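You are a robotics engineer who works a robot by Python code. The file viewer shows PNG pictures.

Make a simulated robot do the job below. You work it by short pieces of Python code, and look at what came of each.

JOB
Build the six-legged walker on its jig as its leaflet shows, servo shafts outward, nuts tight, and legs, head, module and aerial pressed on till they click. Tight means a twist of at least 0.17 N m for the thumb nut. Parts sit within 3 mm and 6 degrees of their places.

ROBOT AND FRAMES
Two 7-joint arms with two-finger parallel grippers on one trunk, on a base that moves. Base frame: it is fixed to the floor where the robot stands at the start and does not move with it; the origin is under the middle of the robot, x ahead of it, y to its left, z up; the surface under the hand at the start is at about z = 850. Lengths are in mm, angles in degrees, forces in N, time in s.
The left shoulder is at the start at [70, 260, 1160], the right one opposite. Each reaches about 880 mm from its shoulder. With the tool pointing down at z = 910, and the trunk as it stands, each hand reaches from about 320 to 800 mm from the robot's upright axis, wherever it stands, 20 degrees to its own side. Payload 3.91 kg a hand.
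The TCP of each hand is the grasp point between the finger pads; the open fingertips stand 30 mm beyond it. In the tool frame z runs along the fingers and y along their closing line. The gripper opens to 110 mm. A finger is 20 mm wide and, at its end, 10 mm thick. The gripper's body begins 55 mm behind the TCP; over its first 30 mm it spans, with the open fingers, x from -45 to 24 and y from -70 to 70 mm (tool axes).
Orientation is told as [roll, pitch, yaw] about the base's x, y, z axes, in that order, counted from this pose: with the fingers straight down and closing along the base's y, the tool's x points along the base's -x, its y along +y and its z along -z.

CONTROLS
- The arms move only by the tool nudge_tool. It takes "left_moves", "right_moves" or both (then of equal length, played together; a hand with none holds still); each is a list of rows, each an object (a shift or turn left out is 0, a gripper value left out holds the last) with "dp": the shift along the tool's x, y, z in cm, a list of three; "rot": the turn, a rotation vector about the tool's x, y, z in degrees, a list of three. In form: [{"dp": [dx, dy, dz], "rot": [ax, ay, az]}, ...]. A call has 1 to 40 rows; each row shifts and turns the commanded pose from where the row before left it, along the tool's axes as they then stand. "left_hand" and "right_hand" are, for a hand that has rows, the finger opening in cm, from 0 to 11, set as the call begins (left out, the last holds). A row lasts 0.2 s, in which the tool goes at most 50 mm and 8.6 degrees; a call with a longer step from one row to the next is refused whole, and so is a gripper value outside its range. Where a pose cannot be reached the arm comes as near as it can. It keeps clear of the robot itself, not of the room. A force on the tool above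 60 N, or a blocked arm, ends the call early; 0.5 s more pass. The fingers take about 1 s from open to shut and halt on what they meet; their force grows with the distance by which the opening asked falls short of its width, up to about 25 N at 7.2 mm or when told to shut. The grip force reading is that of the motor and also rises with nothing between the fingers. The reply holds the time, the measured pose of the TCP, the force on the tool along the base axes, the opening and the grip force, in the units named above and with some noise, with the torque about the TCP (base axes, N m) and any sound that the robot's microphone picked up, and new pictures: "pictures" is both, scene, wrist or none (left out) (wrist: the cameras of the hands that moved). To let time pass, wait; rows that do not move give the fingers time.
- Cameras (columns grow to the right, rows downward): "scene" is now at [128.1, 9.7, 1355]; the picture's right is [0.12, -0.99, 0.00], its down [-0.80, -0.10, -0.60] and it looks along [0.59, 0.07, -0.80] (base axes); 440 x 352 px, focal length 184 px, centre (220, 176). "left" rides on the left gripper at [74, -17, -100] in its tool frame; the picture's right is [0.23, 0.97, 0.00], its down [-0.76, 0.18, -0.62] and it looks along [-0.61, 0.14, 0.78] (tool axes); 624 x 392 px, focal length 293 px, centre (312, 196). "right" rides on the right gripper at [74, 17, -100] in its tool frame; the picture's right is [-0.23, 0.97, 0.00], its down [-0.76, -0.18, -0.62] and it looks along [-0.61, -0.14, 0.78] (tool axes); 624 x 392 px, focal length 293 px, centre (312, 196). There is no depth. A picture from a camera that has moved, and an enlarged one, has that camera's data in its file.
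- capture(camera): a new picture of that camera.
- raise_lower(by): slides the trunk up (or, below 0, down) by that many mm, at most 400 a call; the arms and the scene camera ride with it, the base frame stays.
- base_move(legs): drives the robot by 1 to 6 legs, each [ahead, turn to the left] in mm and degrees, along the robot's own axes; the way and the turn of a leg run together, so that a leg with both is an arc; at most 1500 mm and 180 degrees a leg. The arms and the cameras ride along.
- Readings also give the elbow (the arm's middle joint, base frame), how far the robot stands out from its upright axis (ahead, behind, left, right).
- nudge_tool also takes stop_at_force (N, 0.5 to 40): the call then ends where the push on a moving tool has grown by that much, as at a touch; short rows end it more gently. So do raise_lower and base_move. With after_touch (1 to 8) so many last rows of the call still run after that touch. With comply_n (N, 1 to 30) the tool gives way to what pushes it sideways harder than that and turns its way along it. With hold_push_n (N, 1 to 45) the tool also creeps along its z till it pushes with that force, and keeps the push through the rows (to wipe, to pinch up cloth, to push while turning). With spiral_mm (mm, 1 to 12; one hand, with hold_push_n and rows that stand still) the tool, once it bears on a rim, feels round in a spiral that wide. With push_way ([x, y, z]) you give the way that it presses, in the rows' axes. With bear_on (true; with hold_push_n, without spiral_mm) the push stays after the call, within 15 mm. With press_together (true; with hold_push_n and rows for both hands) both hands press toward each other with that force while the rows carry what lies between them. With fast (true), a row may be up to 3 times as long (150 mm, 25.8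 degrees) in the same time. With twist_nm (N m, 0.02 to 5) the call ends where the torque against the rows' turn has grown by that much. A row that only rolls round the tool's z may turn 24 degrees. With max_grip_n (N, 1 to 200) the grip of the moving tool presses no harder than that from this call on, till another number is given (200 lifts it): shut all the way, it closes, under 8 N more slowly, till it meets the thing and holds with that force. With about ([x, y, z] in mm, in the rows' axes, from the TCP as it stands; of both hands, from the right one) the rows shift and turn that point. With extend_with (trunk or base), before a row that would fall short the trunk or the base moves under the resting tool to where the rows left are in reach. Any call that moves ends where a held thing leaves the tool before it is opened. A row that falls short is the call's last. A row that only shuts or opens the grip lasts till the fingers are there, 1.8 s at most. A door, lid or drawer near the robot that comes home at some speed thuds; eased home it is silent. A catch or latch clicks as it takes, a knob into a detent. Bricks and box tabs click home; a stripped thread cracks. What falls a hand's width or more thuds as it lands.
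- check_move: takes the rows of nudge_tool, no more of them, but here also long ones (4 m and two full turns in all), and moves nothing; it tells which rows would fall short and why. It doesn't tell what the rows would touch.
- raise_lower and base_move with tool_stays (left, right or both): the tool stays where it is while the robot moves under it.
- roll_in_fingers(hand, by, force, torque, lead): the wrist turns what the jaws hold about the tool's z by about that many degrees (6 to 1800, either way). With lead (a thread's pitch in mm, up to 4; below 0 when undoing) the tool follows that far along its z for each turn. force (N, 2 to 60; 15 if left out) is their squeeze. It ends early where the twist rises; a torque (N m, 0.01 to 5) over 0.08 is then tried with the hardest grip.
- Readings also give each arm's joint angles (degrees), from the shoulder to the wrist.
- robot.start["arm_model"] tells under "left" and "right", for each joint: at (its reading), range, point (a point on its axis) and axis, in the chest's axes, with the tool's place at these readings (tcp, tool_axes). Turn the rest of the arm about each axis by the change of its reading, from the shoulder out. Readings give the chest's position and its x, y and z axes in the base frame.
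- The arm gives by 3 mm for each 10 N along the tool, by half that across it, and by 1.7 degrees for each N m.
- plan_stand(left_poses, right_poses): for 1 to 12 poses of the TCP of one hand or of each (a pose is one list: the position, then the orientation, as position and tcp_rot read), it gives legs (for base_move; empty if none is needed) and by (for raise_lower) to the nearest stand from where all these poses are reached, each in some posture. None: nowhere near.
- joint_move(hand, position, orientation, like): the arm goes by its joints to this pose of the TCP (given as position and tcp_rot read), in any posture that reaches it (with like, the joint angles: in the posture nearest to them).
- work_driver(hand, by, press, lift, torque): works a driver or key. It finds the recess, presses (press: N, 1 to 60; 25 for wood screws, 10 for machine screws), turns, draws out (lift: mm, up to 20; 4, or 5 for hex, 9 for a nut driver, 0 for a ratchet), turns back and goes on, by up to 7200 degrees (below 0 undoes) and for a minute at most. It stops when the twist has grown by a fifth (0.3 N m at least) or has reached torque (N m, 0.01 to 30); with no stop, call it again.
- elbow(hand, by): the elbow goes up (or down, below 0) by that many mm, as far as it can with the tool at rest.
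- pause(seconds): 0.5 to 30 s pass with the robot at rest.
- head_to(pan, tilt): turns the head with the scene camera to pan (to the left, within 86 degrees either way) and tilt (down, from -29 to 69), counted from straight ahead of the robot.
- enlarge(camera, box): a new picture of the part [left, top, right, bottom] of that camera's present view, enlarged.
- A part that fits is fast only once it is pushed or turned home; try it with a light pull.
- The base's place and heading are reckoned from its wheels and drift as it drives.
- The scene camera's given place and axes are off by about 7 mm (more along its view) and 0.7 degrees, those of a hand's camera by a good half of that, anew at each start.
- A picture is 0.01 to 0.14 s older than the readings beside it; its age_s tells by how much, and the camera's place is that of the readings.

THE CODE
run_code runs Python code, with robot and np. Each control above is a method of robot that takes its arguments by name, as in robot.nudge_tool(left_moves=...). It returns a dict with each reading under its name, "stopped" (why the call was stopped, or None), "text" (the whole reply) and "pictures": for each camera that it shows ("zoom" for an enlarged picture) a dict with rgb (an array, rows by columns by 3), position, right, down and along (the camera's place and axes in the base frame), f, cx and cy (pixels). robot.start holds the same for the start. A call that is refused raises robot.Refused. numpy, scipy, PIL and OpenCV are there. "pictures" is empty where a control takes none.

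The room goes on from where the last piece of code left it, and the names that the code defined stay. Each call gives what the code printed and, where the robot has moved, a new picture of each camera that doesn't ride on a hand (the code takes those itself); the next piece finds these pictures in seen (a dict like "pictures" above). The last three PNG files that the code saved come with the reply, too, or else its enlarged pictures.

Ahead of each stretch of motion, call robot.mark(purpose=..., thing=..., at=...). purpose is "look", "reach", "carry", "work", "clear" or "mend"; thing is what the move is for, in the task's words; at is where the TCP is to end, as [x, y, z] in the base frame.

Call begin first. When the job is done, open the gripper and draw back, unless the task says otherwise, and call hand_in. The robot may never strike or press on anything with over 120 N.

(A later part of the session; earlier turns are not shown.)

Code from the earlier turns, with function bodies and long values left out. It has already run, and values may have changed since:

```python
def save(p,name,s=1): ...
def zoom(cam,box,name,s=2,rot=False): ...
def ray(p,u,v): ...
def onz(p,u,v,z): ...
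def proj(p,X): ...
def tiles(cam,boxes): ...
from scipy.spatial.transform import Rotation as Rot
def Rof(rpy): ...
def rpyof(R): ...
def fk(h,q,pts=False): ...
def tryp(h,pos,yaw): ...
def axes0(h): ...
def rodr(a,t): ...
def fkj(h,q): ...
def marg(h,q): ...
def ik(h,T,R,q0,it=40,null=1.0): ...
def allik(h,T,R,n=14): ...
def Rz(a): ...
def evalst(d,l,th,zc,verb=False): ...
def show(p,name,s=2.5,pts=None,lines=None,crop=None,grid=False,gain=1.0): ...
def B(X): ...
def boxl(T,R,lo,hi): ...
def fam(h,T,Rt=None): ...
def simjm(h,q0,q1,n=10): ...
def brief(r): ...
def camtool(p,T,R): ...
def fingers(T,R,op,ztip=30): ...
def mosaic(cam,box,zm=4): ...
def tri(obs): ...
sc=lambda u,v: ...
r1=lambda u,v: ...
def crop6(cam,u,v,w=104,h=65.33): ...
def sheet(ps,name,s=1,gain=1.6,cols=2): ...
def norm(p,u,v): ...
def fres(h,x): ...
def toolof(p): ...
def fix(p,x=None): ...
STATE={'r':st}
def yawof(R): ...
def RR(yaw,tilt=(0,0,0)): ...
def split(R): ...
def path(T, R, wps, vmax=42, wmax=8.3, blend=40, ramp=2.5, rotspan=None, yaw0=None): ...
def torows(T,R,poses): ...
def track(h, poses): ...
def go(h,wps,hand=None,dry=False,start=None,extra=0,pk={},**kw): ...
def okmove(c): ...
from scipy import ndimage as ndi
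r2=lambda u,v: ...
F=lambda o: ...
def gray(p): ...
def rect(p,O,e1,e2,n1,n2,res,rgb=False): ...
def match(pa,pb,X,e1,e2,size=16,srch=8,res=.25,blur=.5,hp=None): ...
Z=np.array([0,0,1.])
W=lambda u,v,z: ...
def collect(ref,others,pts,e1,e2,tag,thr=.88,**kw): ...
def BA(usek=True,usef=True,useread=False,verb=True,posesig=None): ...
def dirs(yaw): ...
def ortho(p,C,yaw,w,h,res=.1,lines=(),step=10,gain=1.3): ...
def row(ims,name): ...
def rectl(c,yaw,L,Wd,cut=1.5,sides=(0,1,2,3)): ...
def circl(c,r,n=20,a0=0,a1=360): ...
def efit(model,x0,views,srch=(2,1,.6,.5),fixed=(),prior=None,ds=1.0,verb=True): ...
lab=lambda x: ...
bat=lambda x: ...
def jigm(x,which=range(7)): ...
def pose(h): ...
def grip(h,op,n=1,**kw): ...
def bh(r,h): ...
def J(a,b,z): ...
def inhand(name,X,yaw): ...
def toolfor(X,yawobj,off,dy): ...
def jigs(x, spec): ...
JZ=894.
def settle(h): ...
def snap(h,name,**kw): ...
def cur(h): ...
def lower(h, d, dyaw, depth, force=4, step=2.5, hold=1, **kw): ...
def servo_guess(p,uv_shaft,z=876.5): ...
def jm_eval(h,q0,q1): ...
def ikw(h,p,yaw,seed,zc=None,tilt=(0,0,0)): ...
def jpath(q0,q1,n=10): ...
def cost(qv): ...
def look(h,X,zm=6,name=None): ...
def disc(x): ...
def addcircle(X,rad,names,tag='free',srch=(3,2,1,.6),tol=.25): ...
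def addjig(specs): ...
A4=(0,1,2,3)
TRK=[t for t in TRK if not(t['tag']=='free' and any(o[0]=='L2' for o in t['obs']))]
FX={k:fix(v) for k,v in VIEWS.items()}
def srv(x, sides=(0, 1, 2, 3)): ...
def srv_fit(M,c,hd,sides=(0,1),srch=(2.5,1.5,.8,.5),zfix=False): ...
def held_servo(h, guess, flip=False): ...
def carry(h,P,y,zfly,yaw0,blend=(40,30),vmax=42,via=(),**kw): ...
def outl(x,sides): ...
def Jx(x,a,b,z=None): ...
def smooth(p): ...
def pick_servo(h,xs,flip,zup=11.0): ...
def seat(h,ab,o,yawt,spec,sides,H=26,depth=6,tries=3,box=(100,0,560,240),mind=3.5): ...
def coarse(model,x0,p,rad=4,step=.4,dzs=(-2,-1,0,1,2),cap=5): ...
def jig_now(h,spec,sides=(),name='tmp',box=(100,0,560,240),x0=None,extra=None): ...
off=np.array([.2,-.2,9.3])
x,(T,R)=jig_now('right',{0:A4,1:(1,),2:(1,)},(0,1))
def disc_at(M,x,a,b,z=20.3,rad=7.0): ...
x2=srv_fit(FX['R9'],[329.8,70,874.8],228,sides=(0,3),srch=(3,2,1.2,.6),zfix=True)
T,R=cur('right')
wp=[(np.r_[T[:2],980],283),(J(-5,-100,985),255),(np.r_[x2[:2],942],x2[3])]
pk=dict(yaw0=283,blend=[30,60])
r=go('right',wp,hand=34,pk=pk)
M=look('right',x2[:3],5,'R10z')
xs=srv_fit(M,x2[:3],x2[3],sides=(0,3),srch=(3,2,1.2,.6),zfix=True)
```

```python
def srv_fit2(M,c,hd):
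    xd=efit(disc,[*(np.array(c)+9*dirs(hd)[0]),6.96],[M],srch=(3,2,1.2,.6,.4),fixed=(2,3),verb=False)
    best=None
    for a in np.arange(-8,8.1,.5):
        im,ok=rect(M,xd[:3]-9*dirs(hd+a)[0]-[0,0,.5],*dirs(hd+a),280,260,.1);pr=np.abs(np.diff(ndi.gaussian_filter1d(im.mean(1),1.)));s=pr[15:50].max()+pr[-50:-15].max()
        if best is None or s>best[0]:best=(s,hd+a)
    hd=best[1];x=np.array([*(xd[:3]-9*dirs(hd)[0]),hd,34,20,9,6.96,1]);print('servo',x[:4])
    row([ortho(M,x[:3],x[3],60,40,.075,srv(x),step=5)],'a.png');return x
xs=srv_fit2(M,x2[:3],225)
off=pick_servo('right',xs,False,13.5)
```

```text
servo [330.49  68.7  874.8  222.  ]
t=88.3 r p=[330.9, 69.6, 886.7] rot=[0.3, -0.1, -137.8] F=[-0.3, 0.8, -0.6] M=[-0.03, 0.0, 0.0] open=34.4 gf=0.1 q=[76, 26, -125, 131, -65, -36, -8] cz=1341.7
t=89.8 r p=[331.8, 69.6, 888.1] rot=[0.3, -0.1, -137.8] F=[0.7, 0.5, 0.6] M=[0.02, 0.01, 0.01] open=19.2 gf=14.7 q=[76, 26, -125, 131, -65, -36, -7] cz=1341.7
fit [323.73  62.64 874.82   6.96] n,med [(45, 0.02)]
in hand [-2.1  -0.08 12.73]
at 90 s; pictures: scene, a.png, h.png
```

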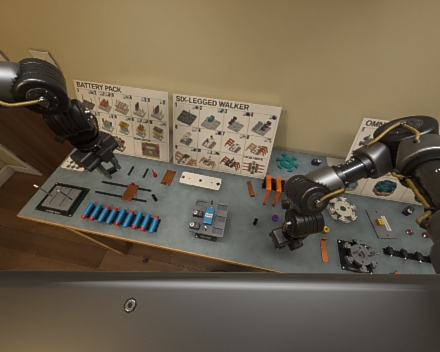

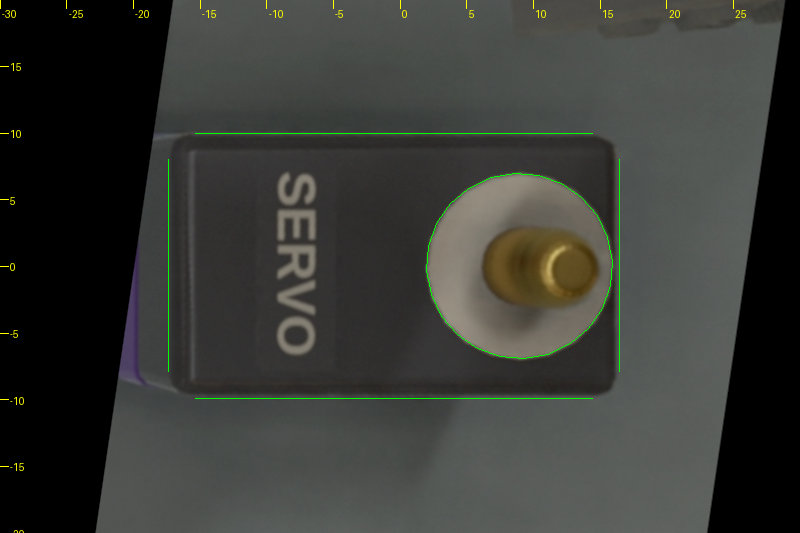

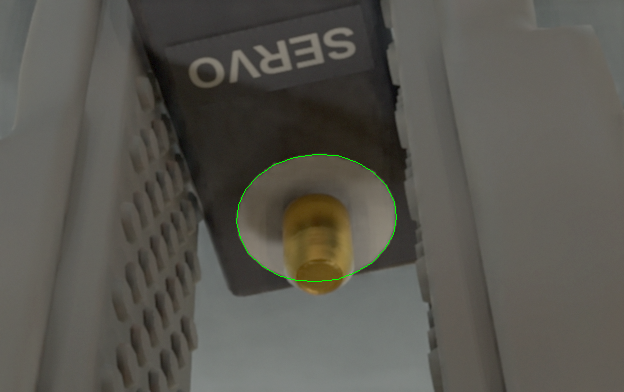

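```python
P,y=toolfor(J(45,40,JZ+26+4),103,off,0)
robot.mark(purpose='carry',thing='servo to the far left pocket',at=list(P-[0,0,10]))
T,R=cur('right')
wp=[(T+[0,4,40],221),(W(365,130,990),175),(J(35,-10,990),115),(np.r_[P[:2],980],103),(P,103)]
pk=dict(yaw0=222,vmax=30,blend=[20,60,30,20])
go('right',wp,dry=True,pk=pk)
r=go('right',wp,pk=pk);bh(r,'right')
assert r['stopped'] is None
print(held_servo('right',off,False))
x,(T,R)=jig_now('right',{0:(3,),6:(0,)},(0,1),box=(60,0,624,260));print(Jx(x,45,40)-(T+R@off))
```

```text
20 rows; ik err 0.0 end [  87.  -15. -117.   84.  -64.   -1.  111.] minmarg [73.  8. 21.  8. 19. 80. 59.]
every row is in reach
t=94.3 r p=[333.9, 381.7, 940.0] rot=[-0.4, -0.2, 103.2] F=[0.0, -0.4, -0.2] M=[0.0, -0.03, -0.02] open=19.2 gf=14.1 q=[84, -14, -114, 84, -67, -4, 108] cz=1349.2
fit [333.01 393.21 927.11   6.96] n,med [(43, 0.02)]
[-2.02 -0.08 12.67]
tmp cam-tool [335.4 382.4 939.7] [ -0.41  -0.24 103.12] minus reading [ 1.5  0.7 -0.3] [-0.01 -0.04 -0.08]
fit [301.81 336.5  895.06  12.93  45.    40.    21.2   35.2   61.2   31.2  125.8  123.9 ] n,med [(166, 0.04)]
[  1.68   1.03 -31.95]
at 94 s; pictures: scene, h.png, a.png
```

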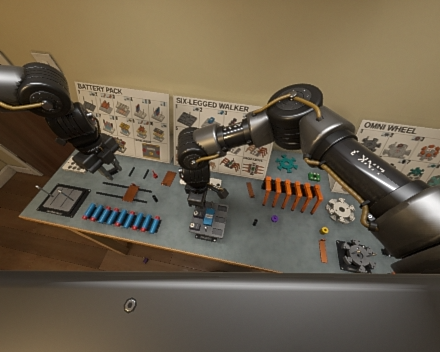

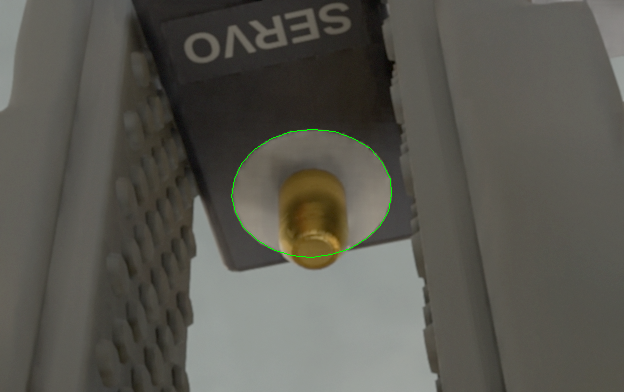

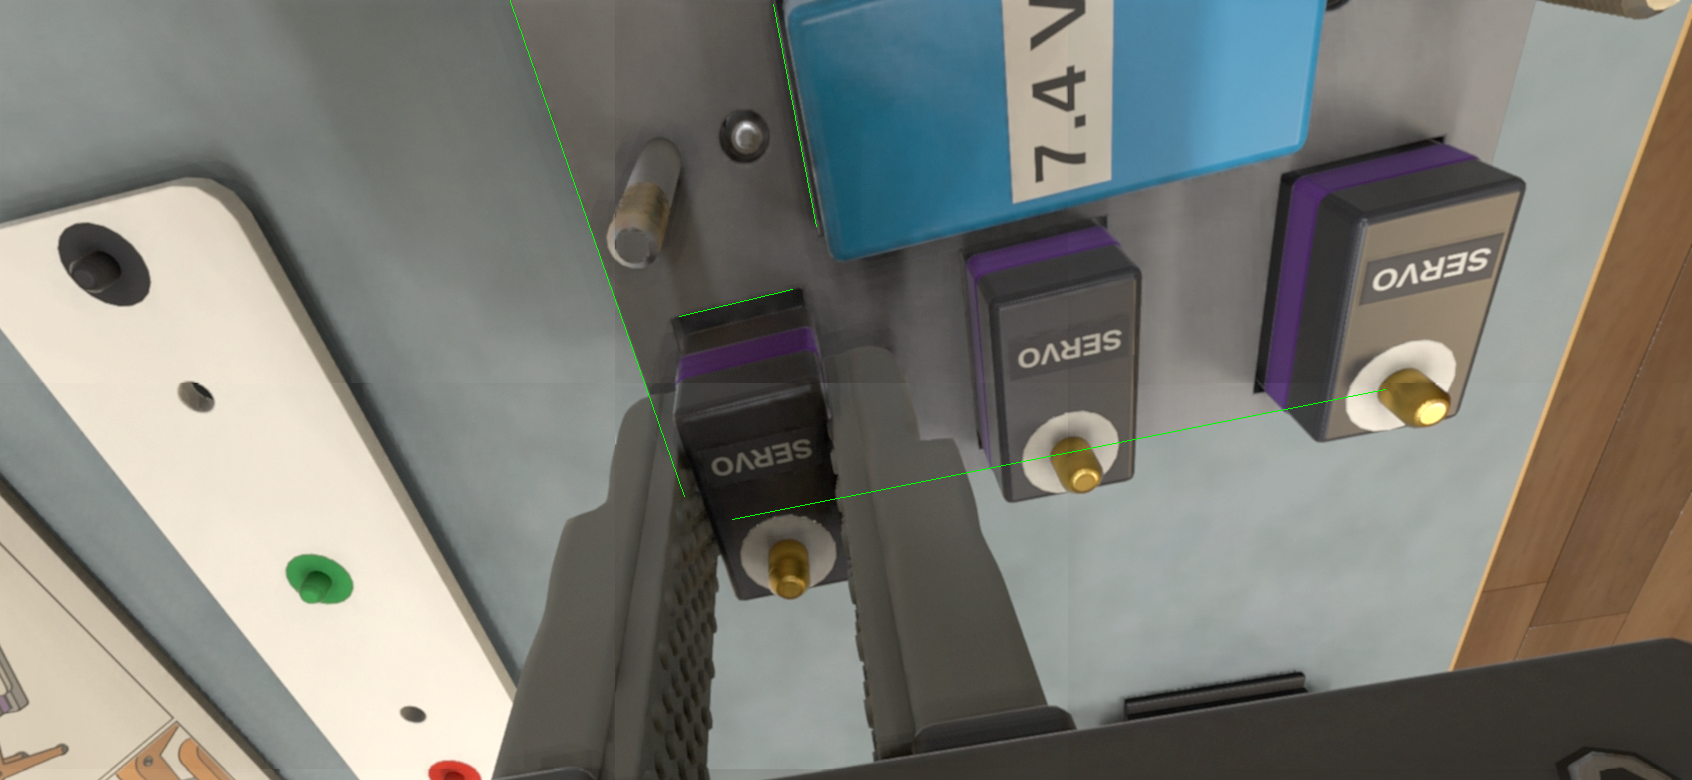

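```python
off=np.array([-2.15,-0.08,12.9])
print(seat('right',(45,40),off,103,{0:(3,),1:(3,),2:(0,3),6:(0,)},(0,1,2),box=(60,0,624,220),mind=2.5))
```

```text
tmp cam-tool [335.4 382.4 939.7] [ -0.41  -0.24 103.12] minus reading [ 1.5  0.7 -0.3] [-0.01 -0.04 -0.08]
fit [301.78 336.29 895.49  12.92  45.    40.    21.2   35.2   61.2   31.2  125.8  123.9 ] n,med [(259, 0.07)]
offset [1.67 0.77] dyaw -0.20 gap 5.36
t=96.0 r p=[337.0, 381.4, 935.3] rot=[-0.4, -0.2, 103.2] F=[-0.1, 0.0, 0.2] M=[-0.03, 0.0, -0.04] open=19.2 gf=14.9 q=[83, -14, -114, 83, -67, -4, 108] cz=1349.2 stopped in row 6 (right hand): the force on the tool changed by as much as was asked; the commanded pose now lies on the row's line, as far along as the tool got
tmp cam-tool [338.3 382.3 935.1] [ -0.43  -0.16 103.16] minus reading [ 1.3  0.9 -0.2] [-0.03  0.04 -0.04]
fit [302.51 335.61 895.59  12.92  45.    40.    21.2   35.2   61.2   31.2  125.8  123.9 ] n,med [(270, 0.07)]
offset [-0.52  0.23] dyaw -0.24 gap 0.65
t=98.1 r p=[336.6, 381.8, 927.6] rot=[-0.4, -0.2, 103.2] F=[-0.4, 0.0, 0.5] M=[-0.03, 0.04, -0.01] open=19.2 gf=14.5 q=[82, -14, -114, 82, -67, -5, 107] cz=1349.2 stopped in row 6 (right hand): the force on the tool changed by as much as was asked; the commanded pose now lies on the row's line, as far along as the tool got
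tmp cam-tool [337.3 381.7 926.8] [ -0.33  -0.13 103.25] minus reading [ 0.7 -0.1 -0.8] [0.07 0.07 0.05]
fit [302.34 334.75 894.15  12.92  45.    40.    21.2   35.2   61.2   31.2  125.8  123.9 ] n,med [(274, 0.07)]
offset [ 0.3  -0.03] dyaw -0.32 gap -6.28
True
at 98 s; pictures: scene, a.png
```

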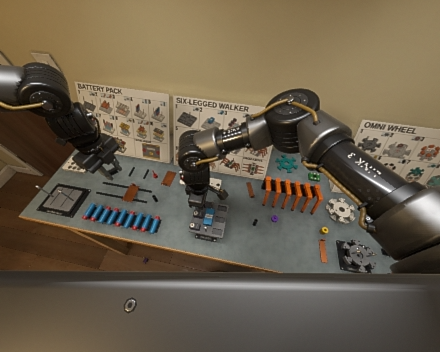

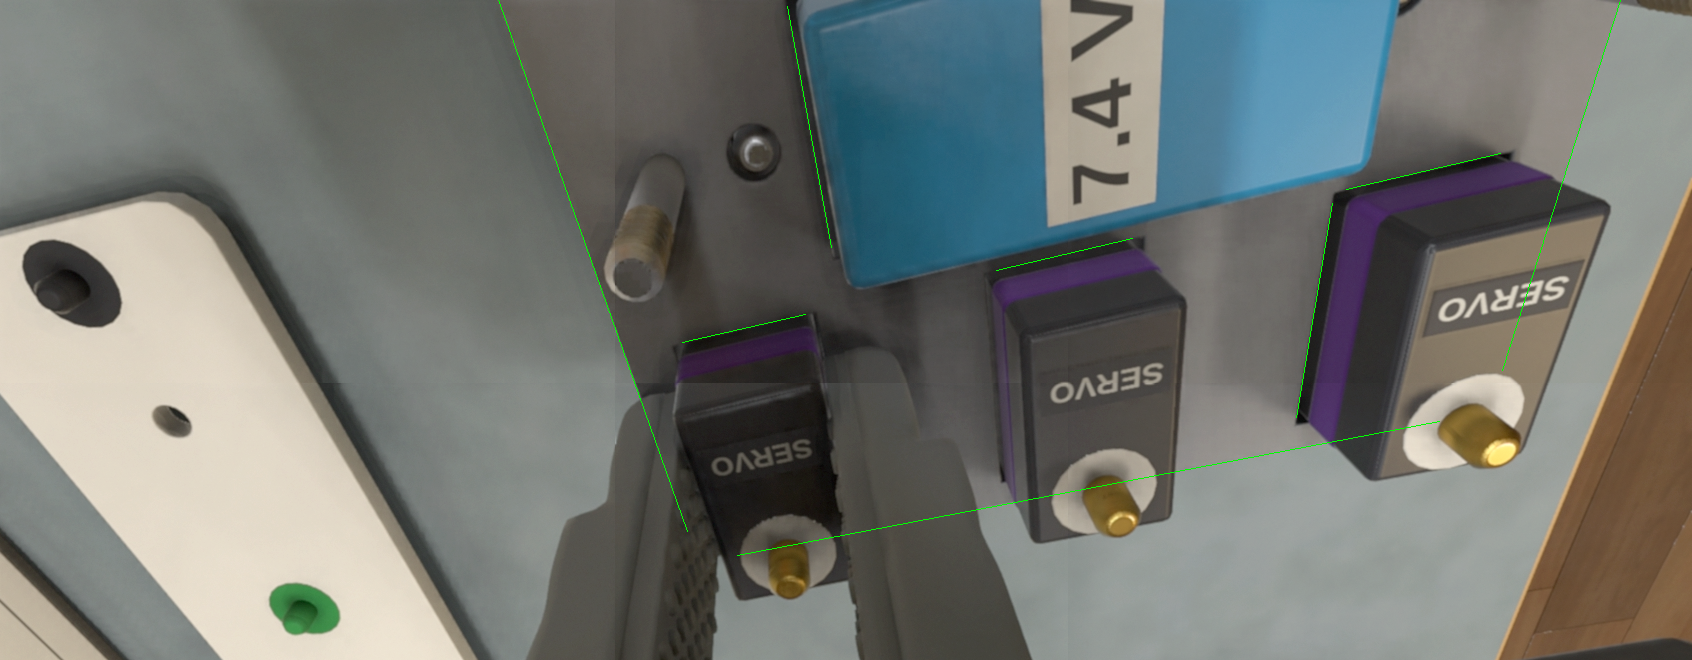

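```python
robot.mark(purpose='clear',thing='servo in the far left pocket',at=list(J(45,40,985)))
r=grip('right',31);bh(r,'right')
show(FX['L1'],'a.png',2.2,crop=(1050,400,1750,780),gain=1.6)
SC3=fix(mosaic('scene',(150,60,440,260),4))
def skel(h):
    r=STATE['r'];C=np.array(r['chest axes']).T;c=np.array(r['chest position']);T,R,_,P=fkj(h,np.array(r[h+'_joint angles']));return np.array([C@p+c for p in list(P)+[T]])
sk=skel('right');print(np.array([B(p) for p in sk]).round())
def ring(c,r,p):
    d=c-p['position'];d/=np.linalg.norm(d);a=np.cross(d,Z);a/=np.linalg.norm(a);b=np.cross(d,a)
    return [c+r*(a*np.cos(t)+b*np.sin(t)) for t in np.linspace(0,2*np.pi,30)]
show(SC3,'b.png',1.3,lines=[list(sk[1:])]+[ring(sk[i],55,SC3) for i in(3,4,5)],gain=1.4)
show(FX['SC'],'c.png',1.3,crop=(1850,0,2640,500),gain=1.2)
```

```text
t=98.7 r p=[336.8, 382.1, 927.4] rot=[-0.4, -0.2, 103.2] F=[-0.2, 0.2, -0.2] M=[0.02, 0.0, 0.01] open=31.0 gf=0.1 q=[82, -14, -114, 82, -67, -5, 107] cz=1349.2
[[ 118.  -24. 1349.]
 [ 132.  -95. 1349.]
 [ 234.  -47. 1335.]
 [ 457.   92. 1288.]
 [ 415.  302. 1195.]
 [ 409.  300. 1117.]
 [ 409.  301. 1062.]
 [ 410.  301.  927.]]
at 99 s; pictures: scene, a.png, b.png, c.png
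```

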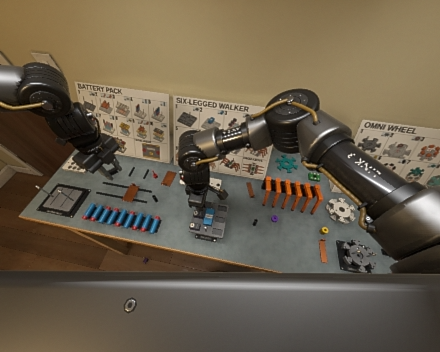

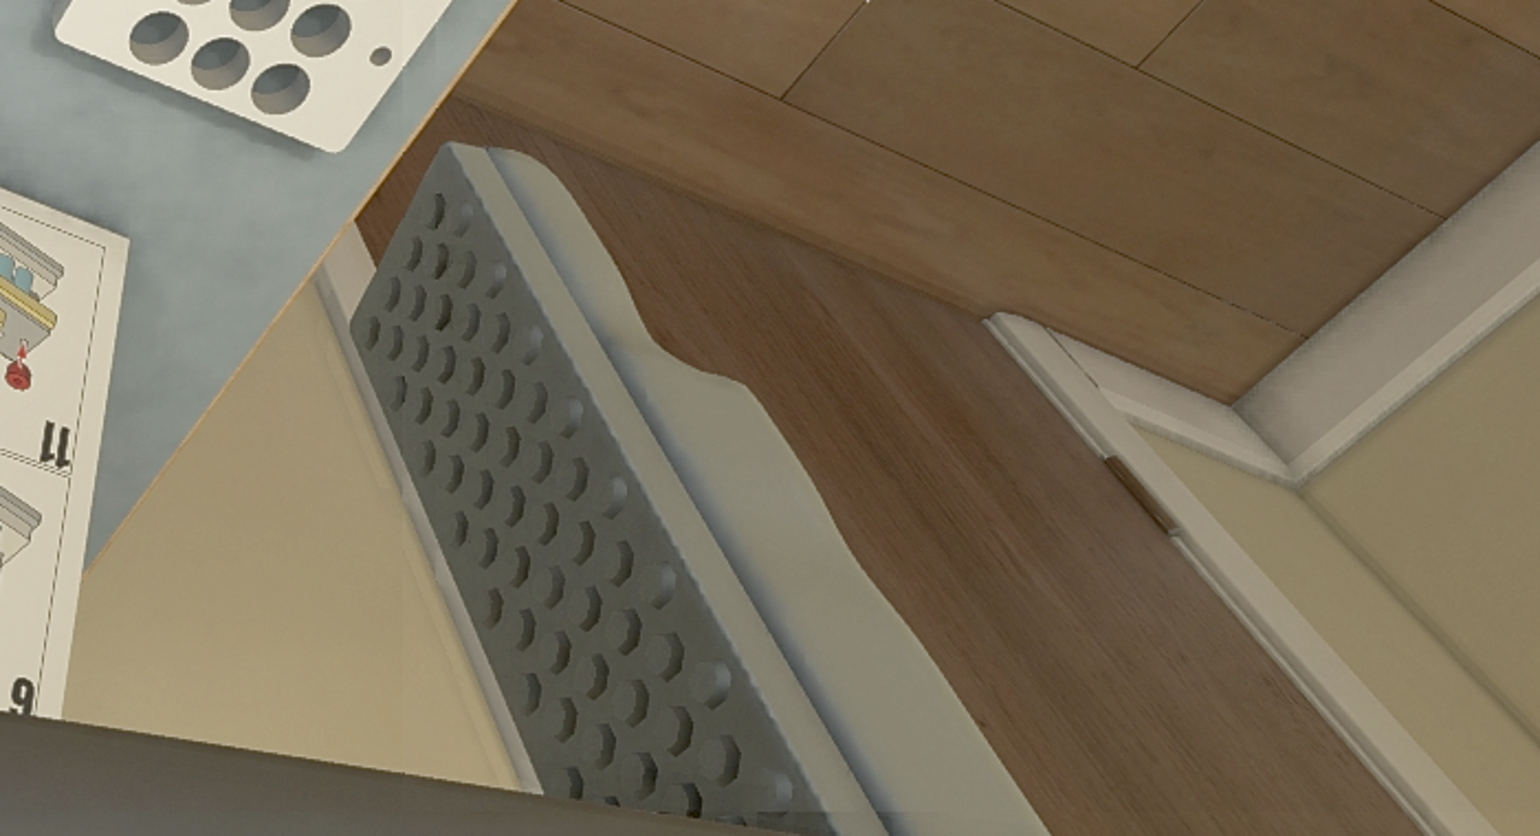

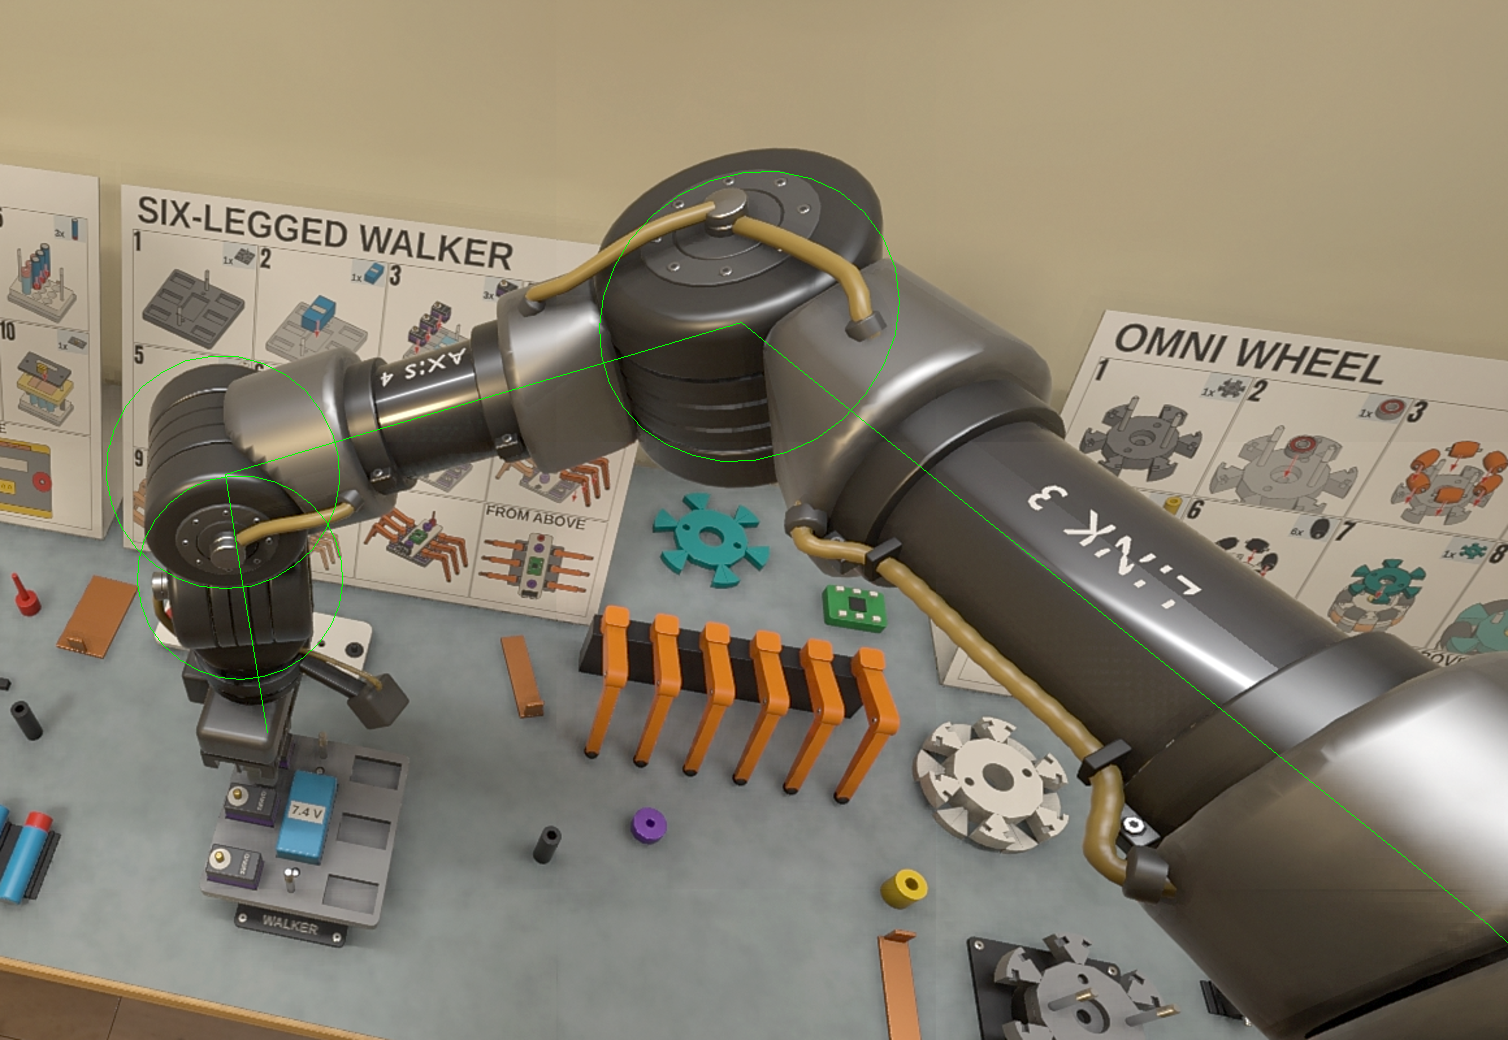

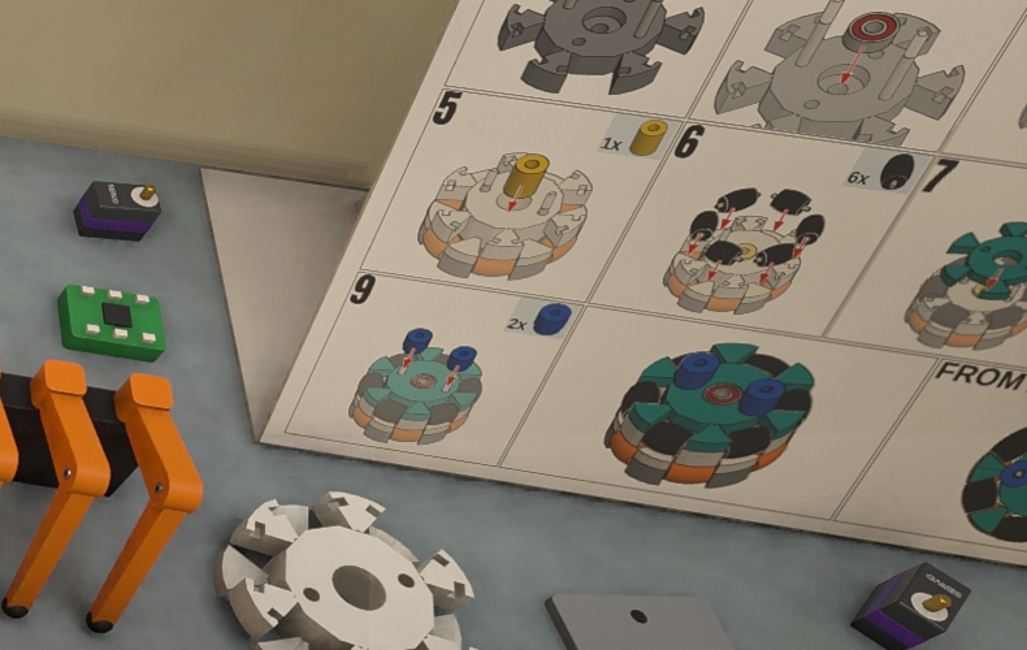

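```python
TH=13.0;U=Rz(TH)@[1,0,0];V=Rz(TH)@[0,1,0]
fl=FX['L1'];fs=FX['SC']
l1=lambda u,v,z:B(onz(fl,1050+u/2.2,400+v/2.2,z))
print('skirt floor',l1(1050,328,0),l1(1232,404,0),'left wall',l1(1540,140,0))
for z in(80,90,100):print('skirt top',l1(1135,425,z),l1(1298,486,z))
c_=lambda u,v,z:B(onz(fs,1850+u/1.3,v/1.3,z))
print('back edge',c_(0,138,848),c_(200,168,848),'board corner',c_(257,442,848),c_(1027,566,848))
LP=np.array([t['X'] for t in TRK if t['tag']=='leaf']);LB_=np.array([B(p) for p in LP]);k=np.linalg.lstsq(np.c_[np.ones(len(LB_)),LB_[:,2]-848,LB_[:,1]],LB_[:,0],rcond=None)[0];print('leaf plane u=',k)
def onleaf(p,u,v):
    o,d=ray(p,u,v);o=B(o);d=B(d);t=(k[0]+k[1]*(o[2]-848)+k[2]*o[1]-o[0])/(d[0]-k[1]*d[2]-k[2]*d[1]);return o+d*t
print('omni top corner',onleaf(SC3,1106/1.3,311/1.3),'walker top',onleaf(SC3,122/1.3,185/1.3),'walker right',onleaf(SC3,588/1.3,622/1.3))
x3=srv_fit2(fs,np.r_[onz(fs,1850+125/1.3,195/1.3,874.5)],290);x4=srv_fit2(fs,onz(fs,1850+937/1.3,594/1.3,874.5),155)
print(B(x3[:3]),B(x4[:3]))
for n,p,y in(('s3',x3,290),('s4',x4,155),('s4',x4,335)):
    q,e=ikw('right',np.r_[p[:2],888],y,[88,25,-128,40,-60,30,-150 if y==290 else -50 if y==155 else 120],1280)
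    r=STATE['r'];C=np.array(r['chest axes']).T;c=np.array(r['chest position']);c[2]=1280
    T,R,_,P=fkj('right',q);print(n,y,q.round(),np.array([B(C@p+c) for p in P[3:]]).round().tolist())
```

```text
skirt floor [ 786.33 2153.79    0.  ] [ 783.22 2379.8     0.  ] left wall [ 472.94 2380.47    0.  ]
skirt top [ 809.36 2222.86   80.  ] [ 801.98 2418.32   80.  ]
skirt top [ 805.73 2211.13   90.  ] [ 798.41 2405.13   90.  ]
skirt top [ 802.11 2199.39  100.  ] [ 794.84 2391.94  100.  ]
back edge [ 795.92 -109.21  848.  ] [ 794.9 -221.6  848. ] board corner [ 604.15 -223.01  848.  ] [ 604.56 -576.51  848.  ]
leaf plane u= [595.85   0.56   0.01]
omni top corner [ 744.56 -217.1  1115.93] walker top [ 750.11  482.94 1112.32] walker right [601.08  69.81 855.94]
servo [754.33   7.34 874.5  288.5 ]
servo [ 656.46 -357.9   874.5   153.5 ]
[ 736.64 -162.53  874.5 ] [ 559.12 -496.39  874.5 ]
s3 290 [  87.   25. -133.   38.  -57.   31. -152.] [[502.0, -166.0, 1238.0], [714.0, -130.0, 1145.0], [737.0, -162.0, 1078.0], [737.0, -162.0, 1023.0]]
s4 155 [  82.   68. -116.   49.  -62.   19.  -54.] [[358.0, -399.0, 1245.0], [560.0, -472.0, 1151.0], [559.0, -496.0, 1078.0], [559.0, -496.0, 1023.0]]
s4 335 [  82.   68. -115.   49.  -63.   18.  125.] [[358.0, -399.0, 1244.0], [560.0, -472.0, 1152.0], [559.0, -496.0, 1078.0], [559.0, -496.0, 1023.0]]
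at 99 s; pictures: a.png
```

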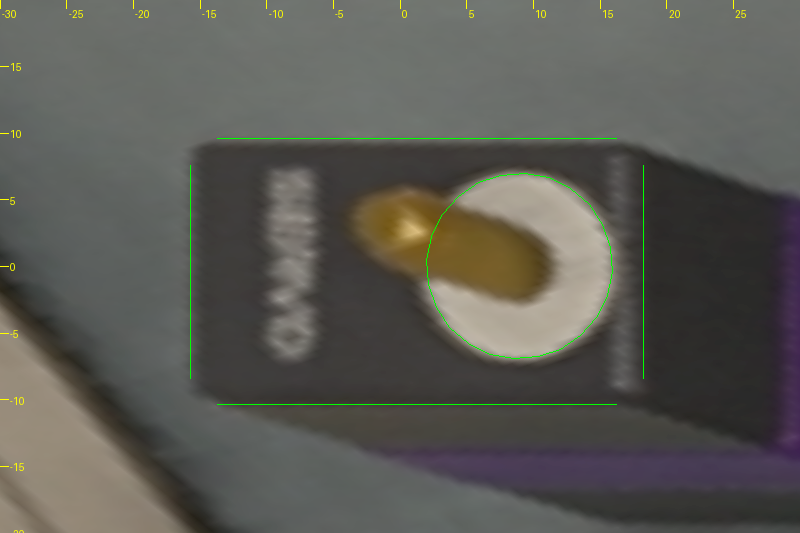

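```python
def lean(du,dv):
    # tilt rotvec that leans the wrist toward +u by du and toward +v by dv (degrees)
    return V*du-U*dv
t3=lean(-4,5);print(B(-RR(288.5,t3)[:,2]))
robot.mark(purpose='reach',thing='servo by the back wall',at=[x3[0],x3[1],889])
T,R=cur('right')
wp=[(np.r_[T[:2],990],103),(W(480,100,1005),170),(W(570,-80,1010),265),(W(665,-140,1005),288.5,t3),(W(720,-149,948),288.5,t3)]
pk=dict(yaw0=103,blend=[35,60,50,35])
go('right',wp,dry=True,pk=pk)
r=go('right',wp,hand=38,pk=pk);bh(r,'right')
M=snap('right','R11',box=(0,0,624,260));show(M,'b.png',.8,gain=1.2)
M=look('right',x3[:3],5,'R11z');xs=srv_fit2(M,x3[:3],288.5);print(B(xs[:3]))
```

```text
[-0.07  0.09  0.99]
28 rows; ik err 0.0 end [  88.   29. -125.   54.  -58.   12. -144.] minmarg [ 69.   9.  21.  32.  17. 103.  28.]
every row is in reach
t=104.6 r p=[730.0, 14.8, 946.5] rot=[3.3, -5.3, -71.6] F=[0.3, -0.1, 0.1] M=[0.0, -0.02, -0.01] open=38.2 gf=0.1 q=[88, 29, -129, 56, -55, 14, -141] cz=1351.7
R11 cam-tool [733.4  15.  946.1] [  3.45  -5.19 -71.74] minus reading [ 3.4  0.2 -0.4] [ 0.15  0.11 -0.14]
servo [754.86   7.99 874.5  292.5 ]
[ 737.31 -162.02  874.5 ]
at 105 s; pictures: scene, b.png, a.png
```

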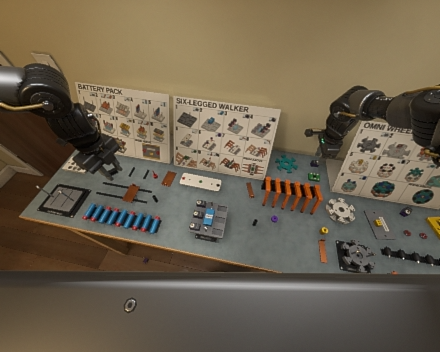

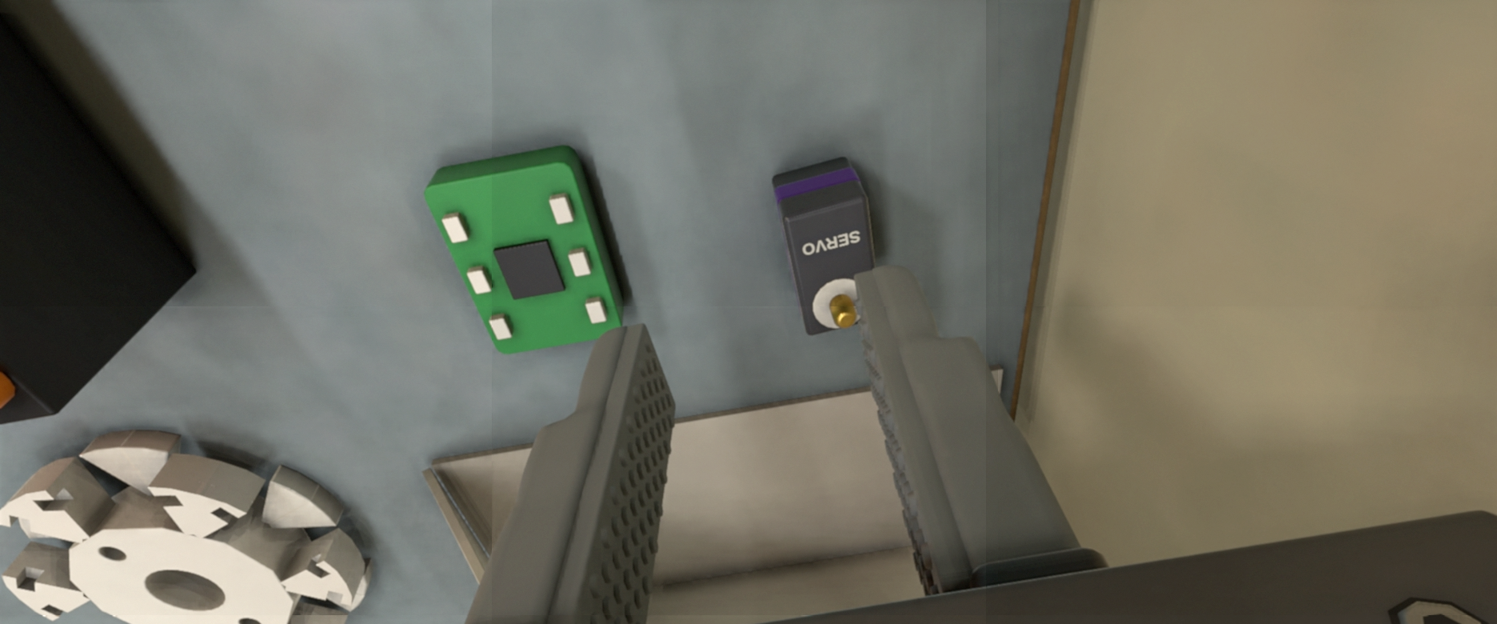

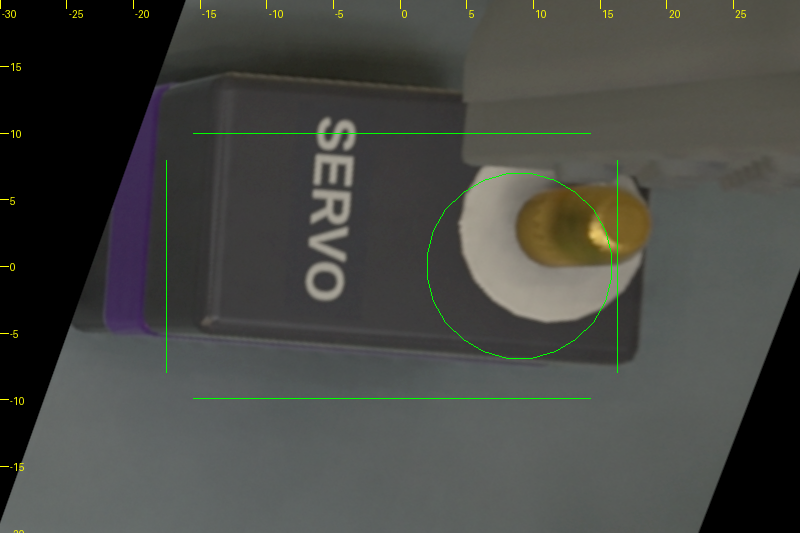

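```python
c=xs[:3]+2.3*dirs(292.5)[0]+3.5*dirs(292.5)[1]
xs=efit(lambda x:circl(np.array(x[:3])+9*dirs(x[3])[0],6.96,12,x[3]+150,x[3]+330)+rectl(np.array(x[:3])-[0,0,.8],x[3],33.6,19.8,2,(2,3)),[*c,288.2],[M],srch=(.8,.5,.4),fixed=(2,));xs=np.r_[xs,34,20,9,6.96,1]
row([ortho(M,xs[:3],xs[3],60,40,.075,srv(xs),step=5)],'a.png')
f=FX['R11'];print(B(xs[:3]),'edge',B(onz(f,1080/.8,5/.8,848)),B(onz(f,1016/.8,415/.8,848)),'foot',B(onz(f,425/.8,468/.8,848)),'tool',B(M['tool'][0]))
xm=onz(f,530/.8,269/.8,861);print(B(xm));row([ortho(f,xm,TH-90,70,50,.1,step=5)],'b.png')
```

```text
fit [759.09   7.06 874.5  287.99] n,med [(57, 0.04)]
[ 741.22 -163.88  874.5 ] edge [ 804.16 -122.84  848.  ] [ 803.96 -244.29  848.  ] foot [ 602.32 -224.54  848.  ] tool [ 717.93 -150.34  946.07]
[ 665.85 -155.78  861.  ]
at 105 s; pictures: a.png, b.png
```

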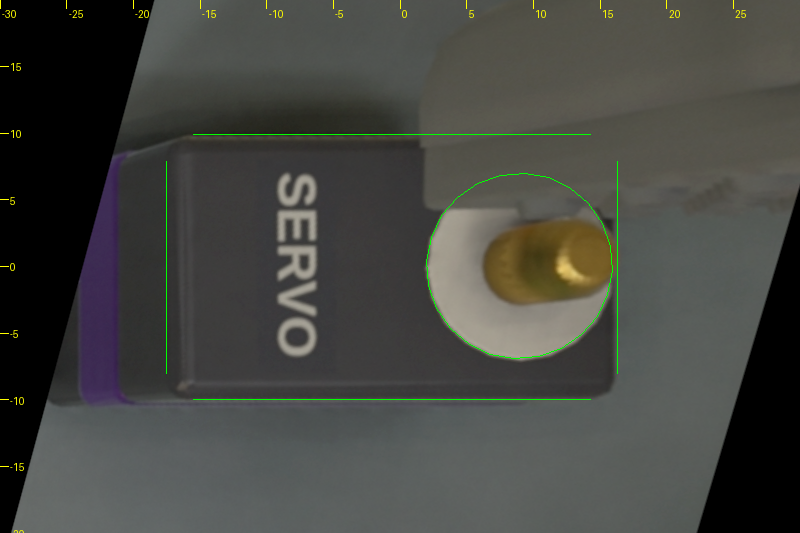

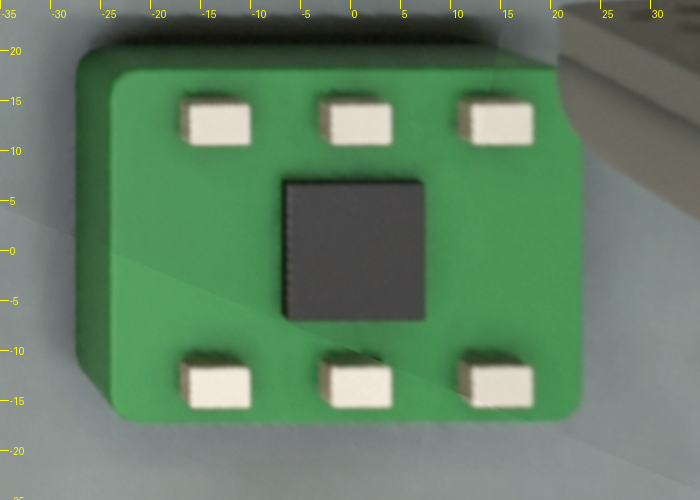

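```python
yg=xs[3];Rg=RR(yg,t3)
padc=xs[:3]-[0,0,7.5]-2.5*U+1.5*V
g=padc-Rg@[0,0,22];print(B(g))
r=go('right',[(g+[0,0,32],yg,t3),(g,yg,t3)],pk=dict(vmax=20,ramp=2,yaw0=288),stop_at_force=8);bh(r,'right')
assert r['stopped'] is None
r=grip('right',0,max_grip_n=14);bh(r,'right')
M=look('right',xs[:3],3);show(M,'a.png',1.6,gain=1.4)
```

```text
[ 737.19 -160.47  888.86]
t=107.6 r p=[752.1, 9.6, 890.2] rot=[3.4, -5.3, -72.3] F=[0.6, 0.5, 0.3] M=[-0.03, 0.0, -0.02] open=38.2 gf=0.2 q=[79, 21, -134, 34, -50, 24, -146] cz=1351.7
t=108.9 r p=[752.5, 9.9, 890.7] rot=[3.4, -5.3, -72.3] F=[-0.1, 0.5, 0.9] M=[-0.01, 0.01, -0.03] open=19.3 gf=12.4 q=[79, 21, -134, 33, -50, 25, -146] cz=1351.7
at 109 s; pictures: scene, a.png
```

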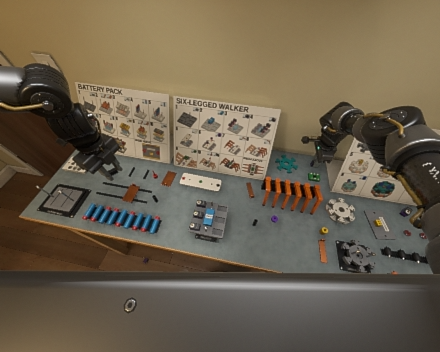

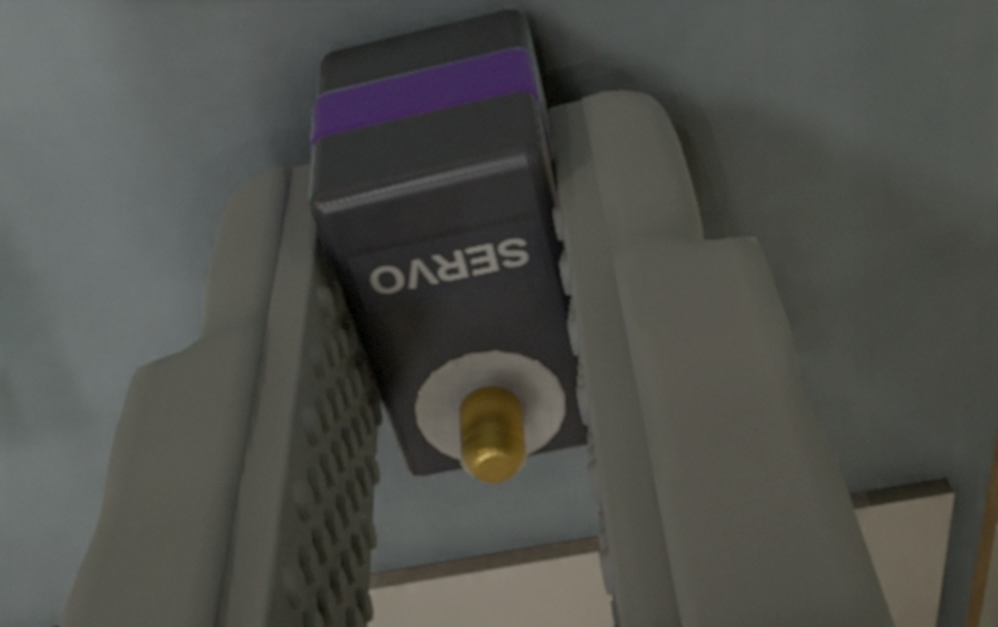

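```python
def level_frame(R):
    y=R[:,1];x=np.cross(y,-Z);x/=np.linalg.norm(x);return np.c_[x,y,np.cross(x,y)]
T,R=cur('right');Rrel=R.T@level_frame(R);print(Rot.from_matrix(Rrel).as_rotvec(degrees=True))
def held2(h,guess,Rrel,flip=False):
    # disc fit in the servo's own plane -> centre of its top in the tool frame
    T,R=cur(h);s=1 if flip else -1;dv=Rrel@[9*s,0,0]
    M=look(h,T+R@(guess+dv),5);T,R=M['tool'];Rs=R@Rrel
    def m(x):
        P=[T+R@x[:3]+Rs@[x[3]*np.cos(a),x[3]*np.sin(a),0] for a in np.linspace(0,2*np.pi,25)];return [[P[i],P[i+1]] for i in range(24)]
    x=coarse(lambda x:[[p+(x[:3]) for p in s_] for s_ in m(np.r_[guess+dv,6.96])],np.zeros(3),M,rad=4,step=.5,dzs=(0,))
    x=efit(m,np.r_[guess+dv+R.T@x,6.96],[M],srch=(1,.6),fixed=(2,3),verb=False);x=efit(m,x,[M],srch=(.6,.4),fixed=(3,))
    show(M,'h.png',1,lines=m(x),gain=1.5);return x[:3]-dv
off=held2('right',np.array([-1,0,15.5]),Rrel);print(off)
Rt=RR(283)@Rrel.T;yt,tt=split(Rt);yt%=360
P=J(45,-40,JZ+26+4)-Rt@off;print(P,yt,tt)
robot.mark(purpose='carry',thing='servo to the far right pocket',at=list(P-[0,0,10]))
y0,t0=split(R);y0%=360
wp=[(W(722,-152,1005),y0,t0),(W(560,-80,1010),286,tt),(np.r_[P[:2],990],yt,tt),(P,yt,tt)]
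pk=dict(yaw0=288,vmax=32,blend=[35,70,30])
r=go('right',wp,pk=pk);bh(r,'right')
assert r['stopped'] is None
off=held2('right',off,Rrel);print(off)
x,(T,R)=jig_now('right',{3:(1,),4:A4,5:A4},(0,3),box=(0,0,560,260));print(Jx(x,45,-40)-(T+R@off),rpyof(R@Rrel))
```

```text
[-0.    5.34  0.  ]
fit [-11.73  -0.2   15.88   6.96] n,med [(43, 0.01)]
[-2.77 -0.2  15.04]
[352.4  309.85 938.72] 283.0 [-5.2 -1.2 -0. ]
t=114.0 r p=[349.6, 309.6, 936.5] rot=[0.4, -5.2, -76.9] F=[-0.1, 0.4, -0.7] M=[0.0, -0.01, 0.0] open=19.3 gf=11.7 q=[88, -8, -118, 96, -68, -3, -66] cz=1342.5
fit [-12.    -0.26  16.33   6.96] n,med [(46, 0.02)]
[-3.04 -0.26 15.49]
tmp cam-tool [351.9 311.5 936.9] [  0.27  -5.18 -77.1 ] minus reading [2.3 1.9 0.4] [-0.13  0.02 -0.2 ]
fit [302.85 335.4  894.78  12.76  45.    40.    21.2   35.2   61.2   31.2  125.8  123.9 ] n,med [(312, 0.05)]
[  2.9   -0.79 -26.97] [  0.27   0.16 -77.08]
at 114 s; pictures: scene, h.png, a.png
```

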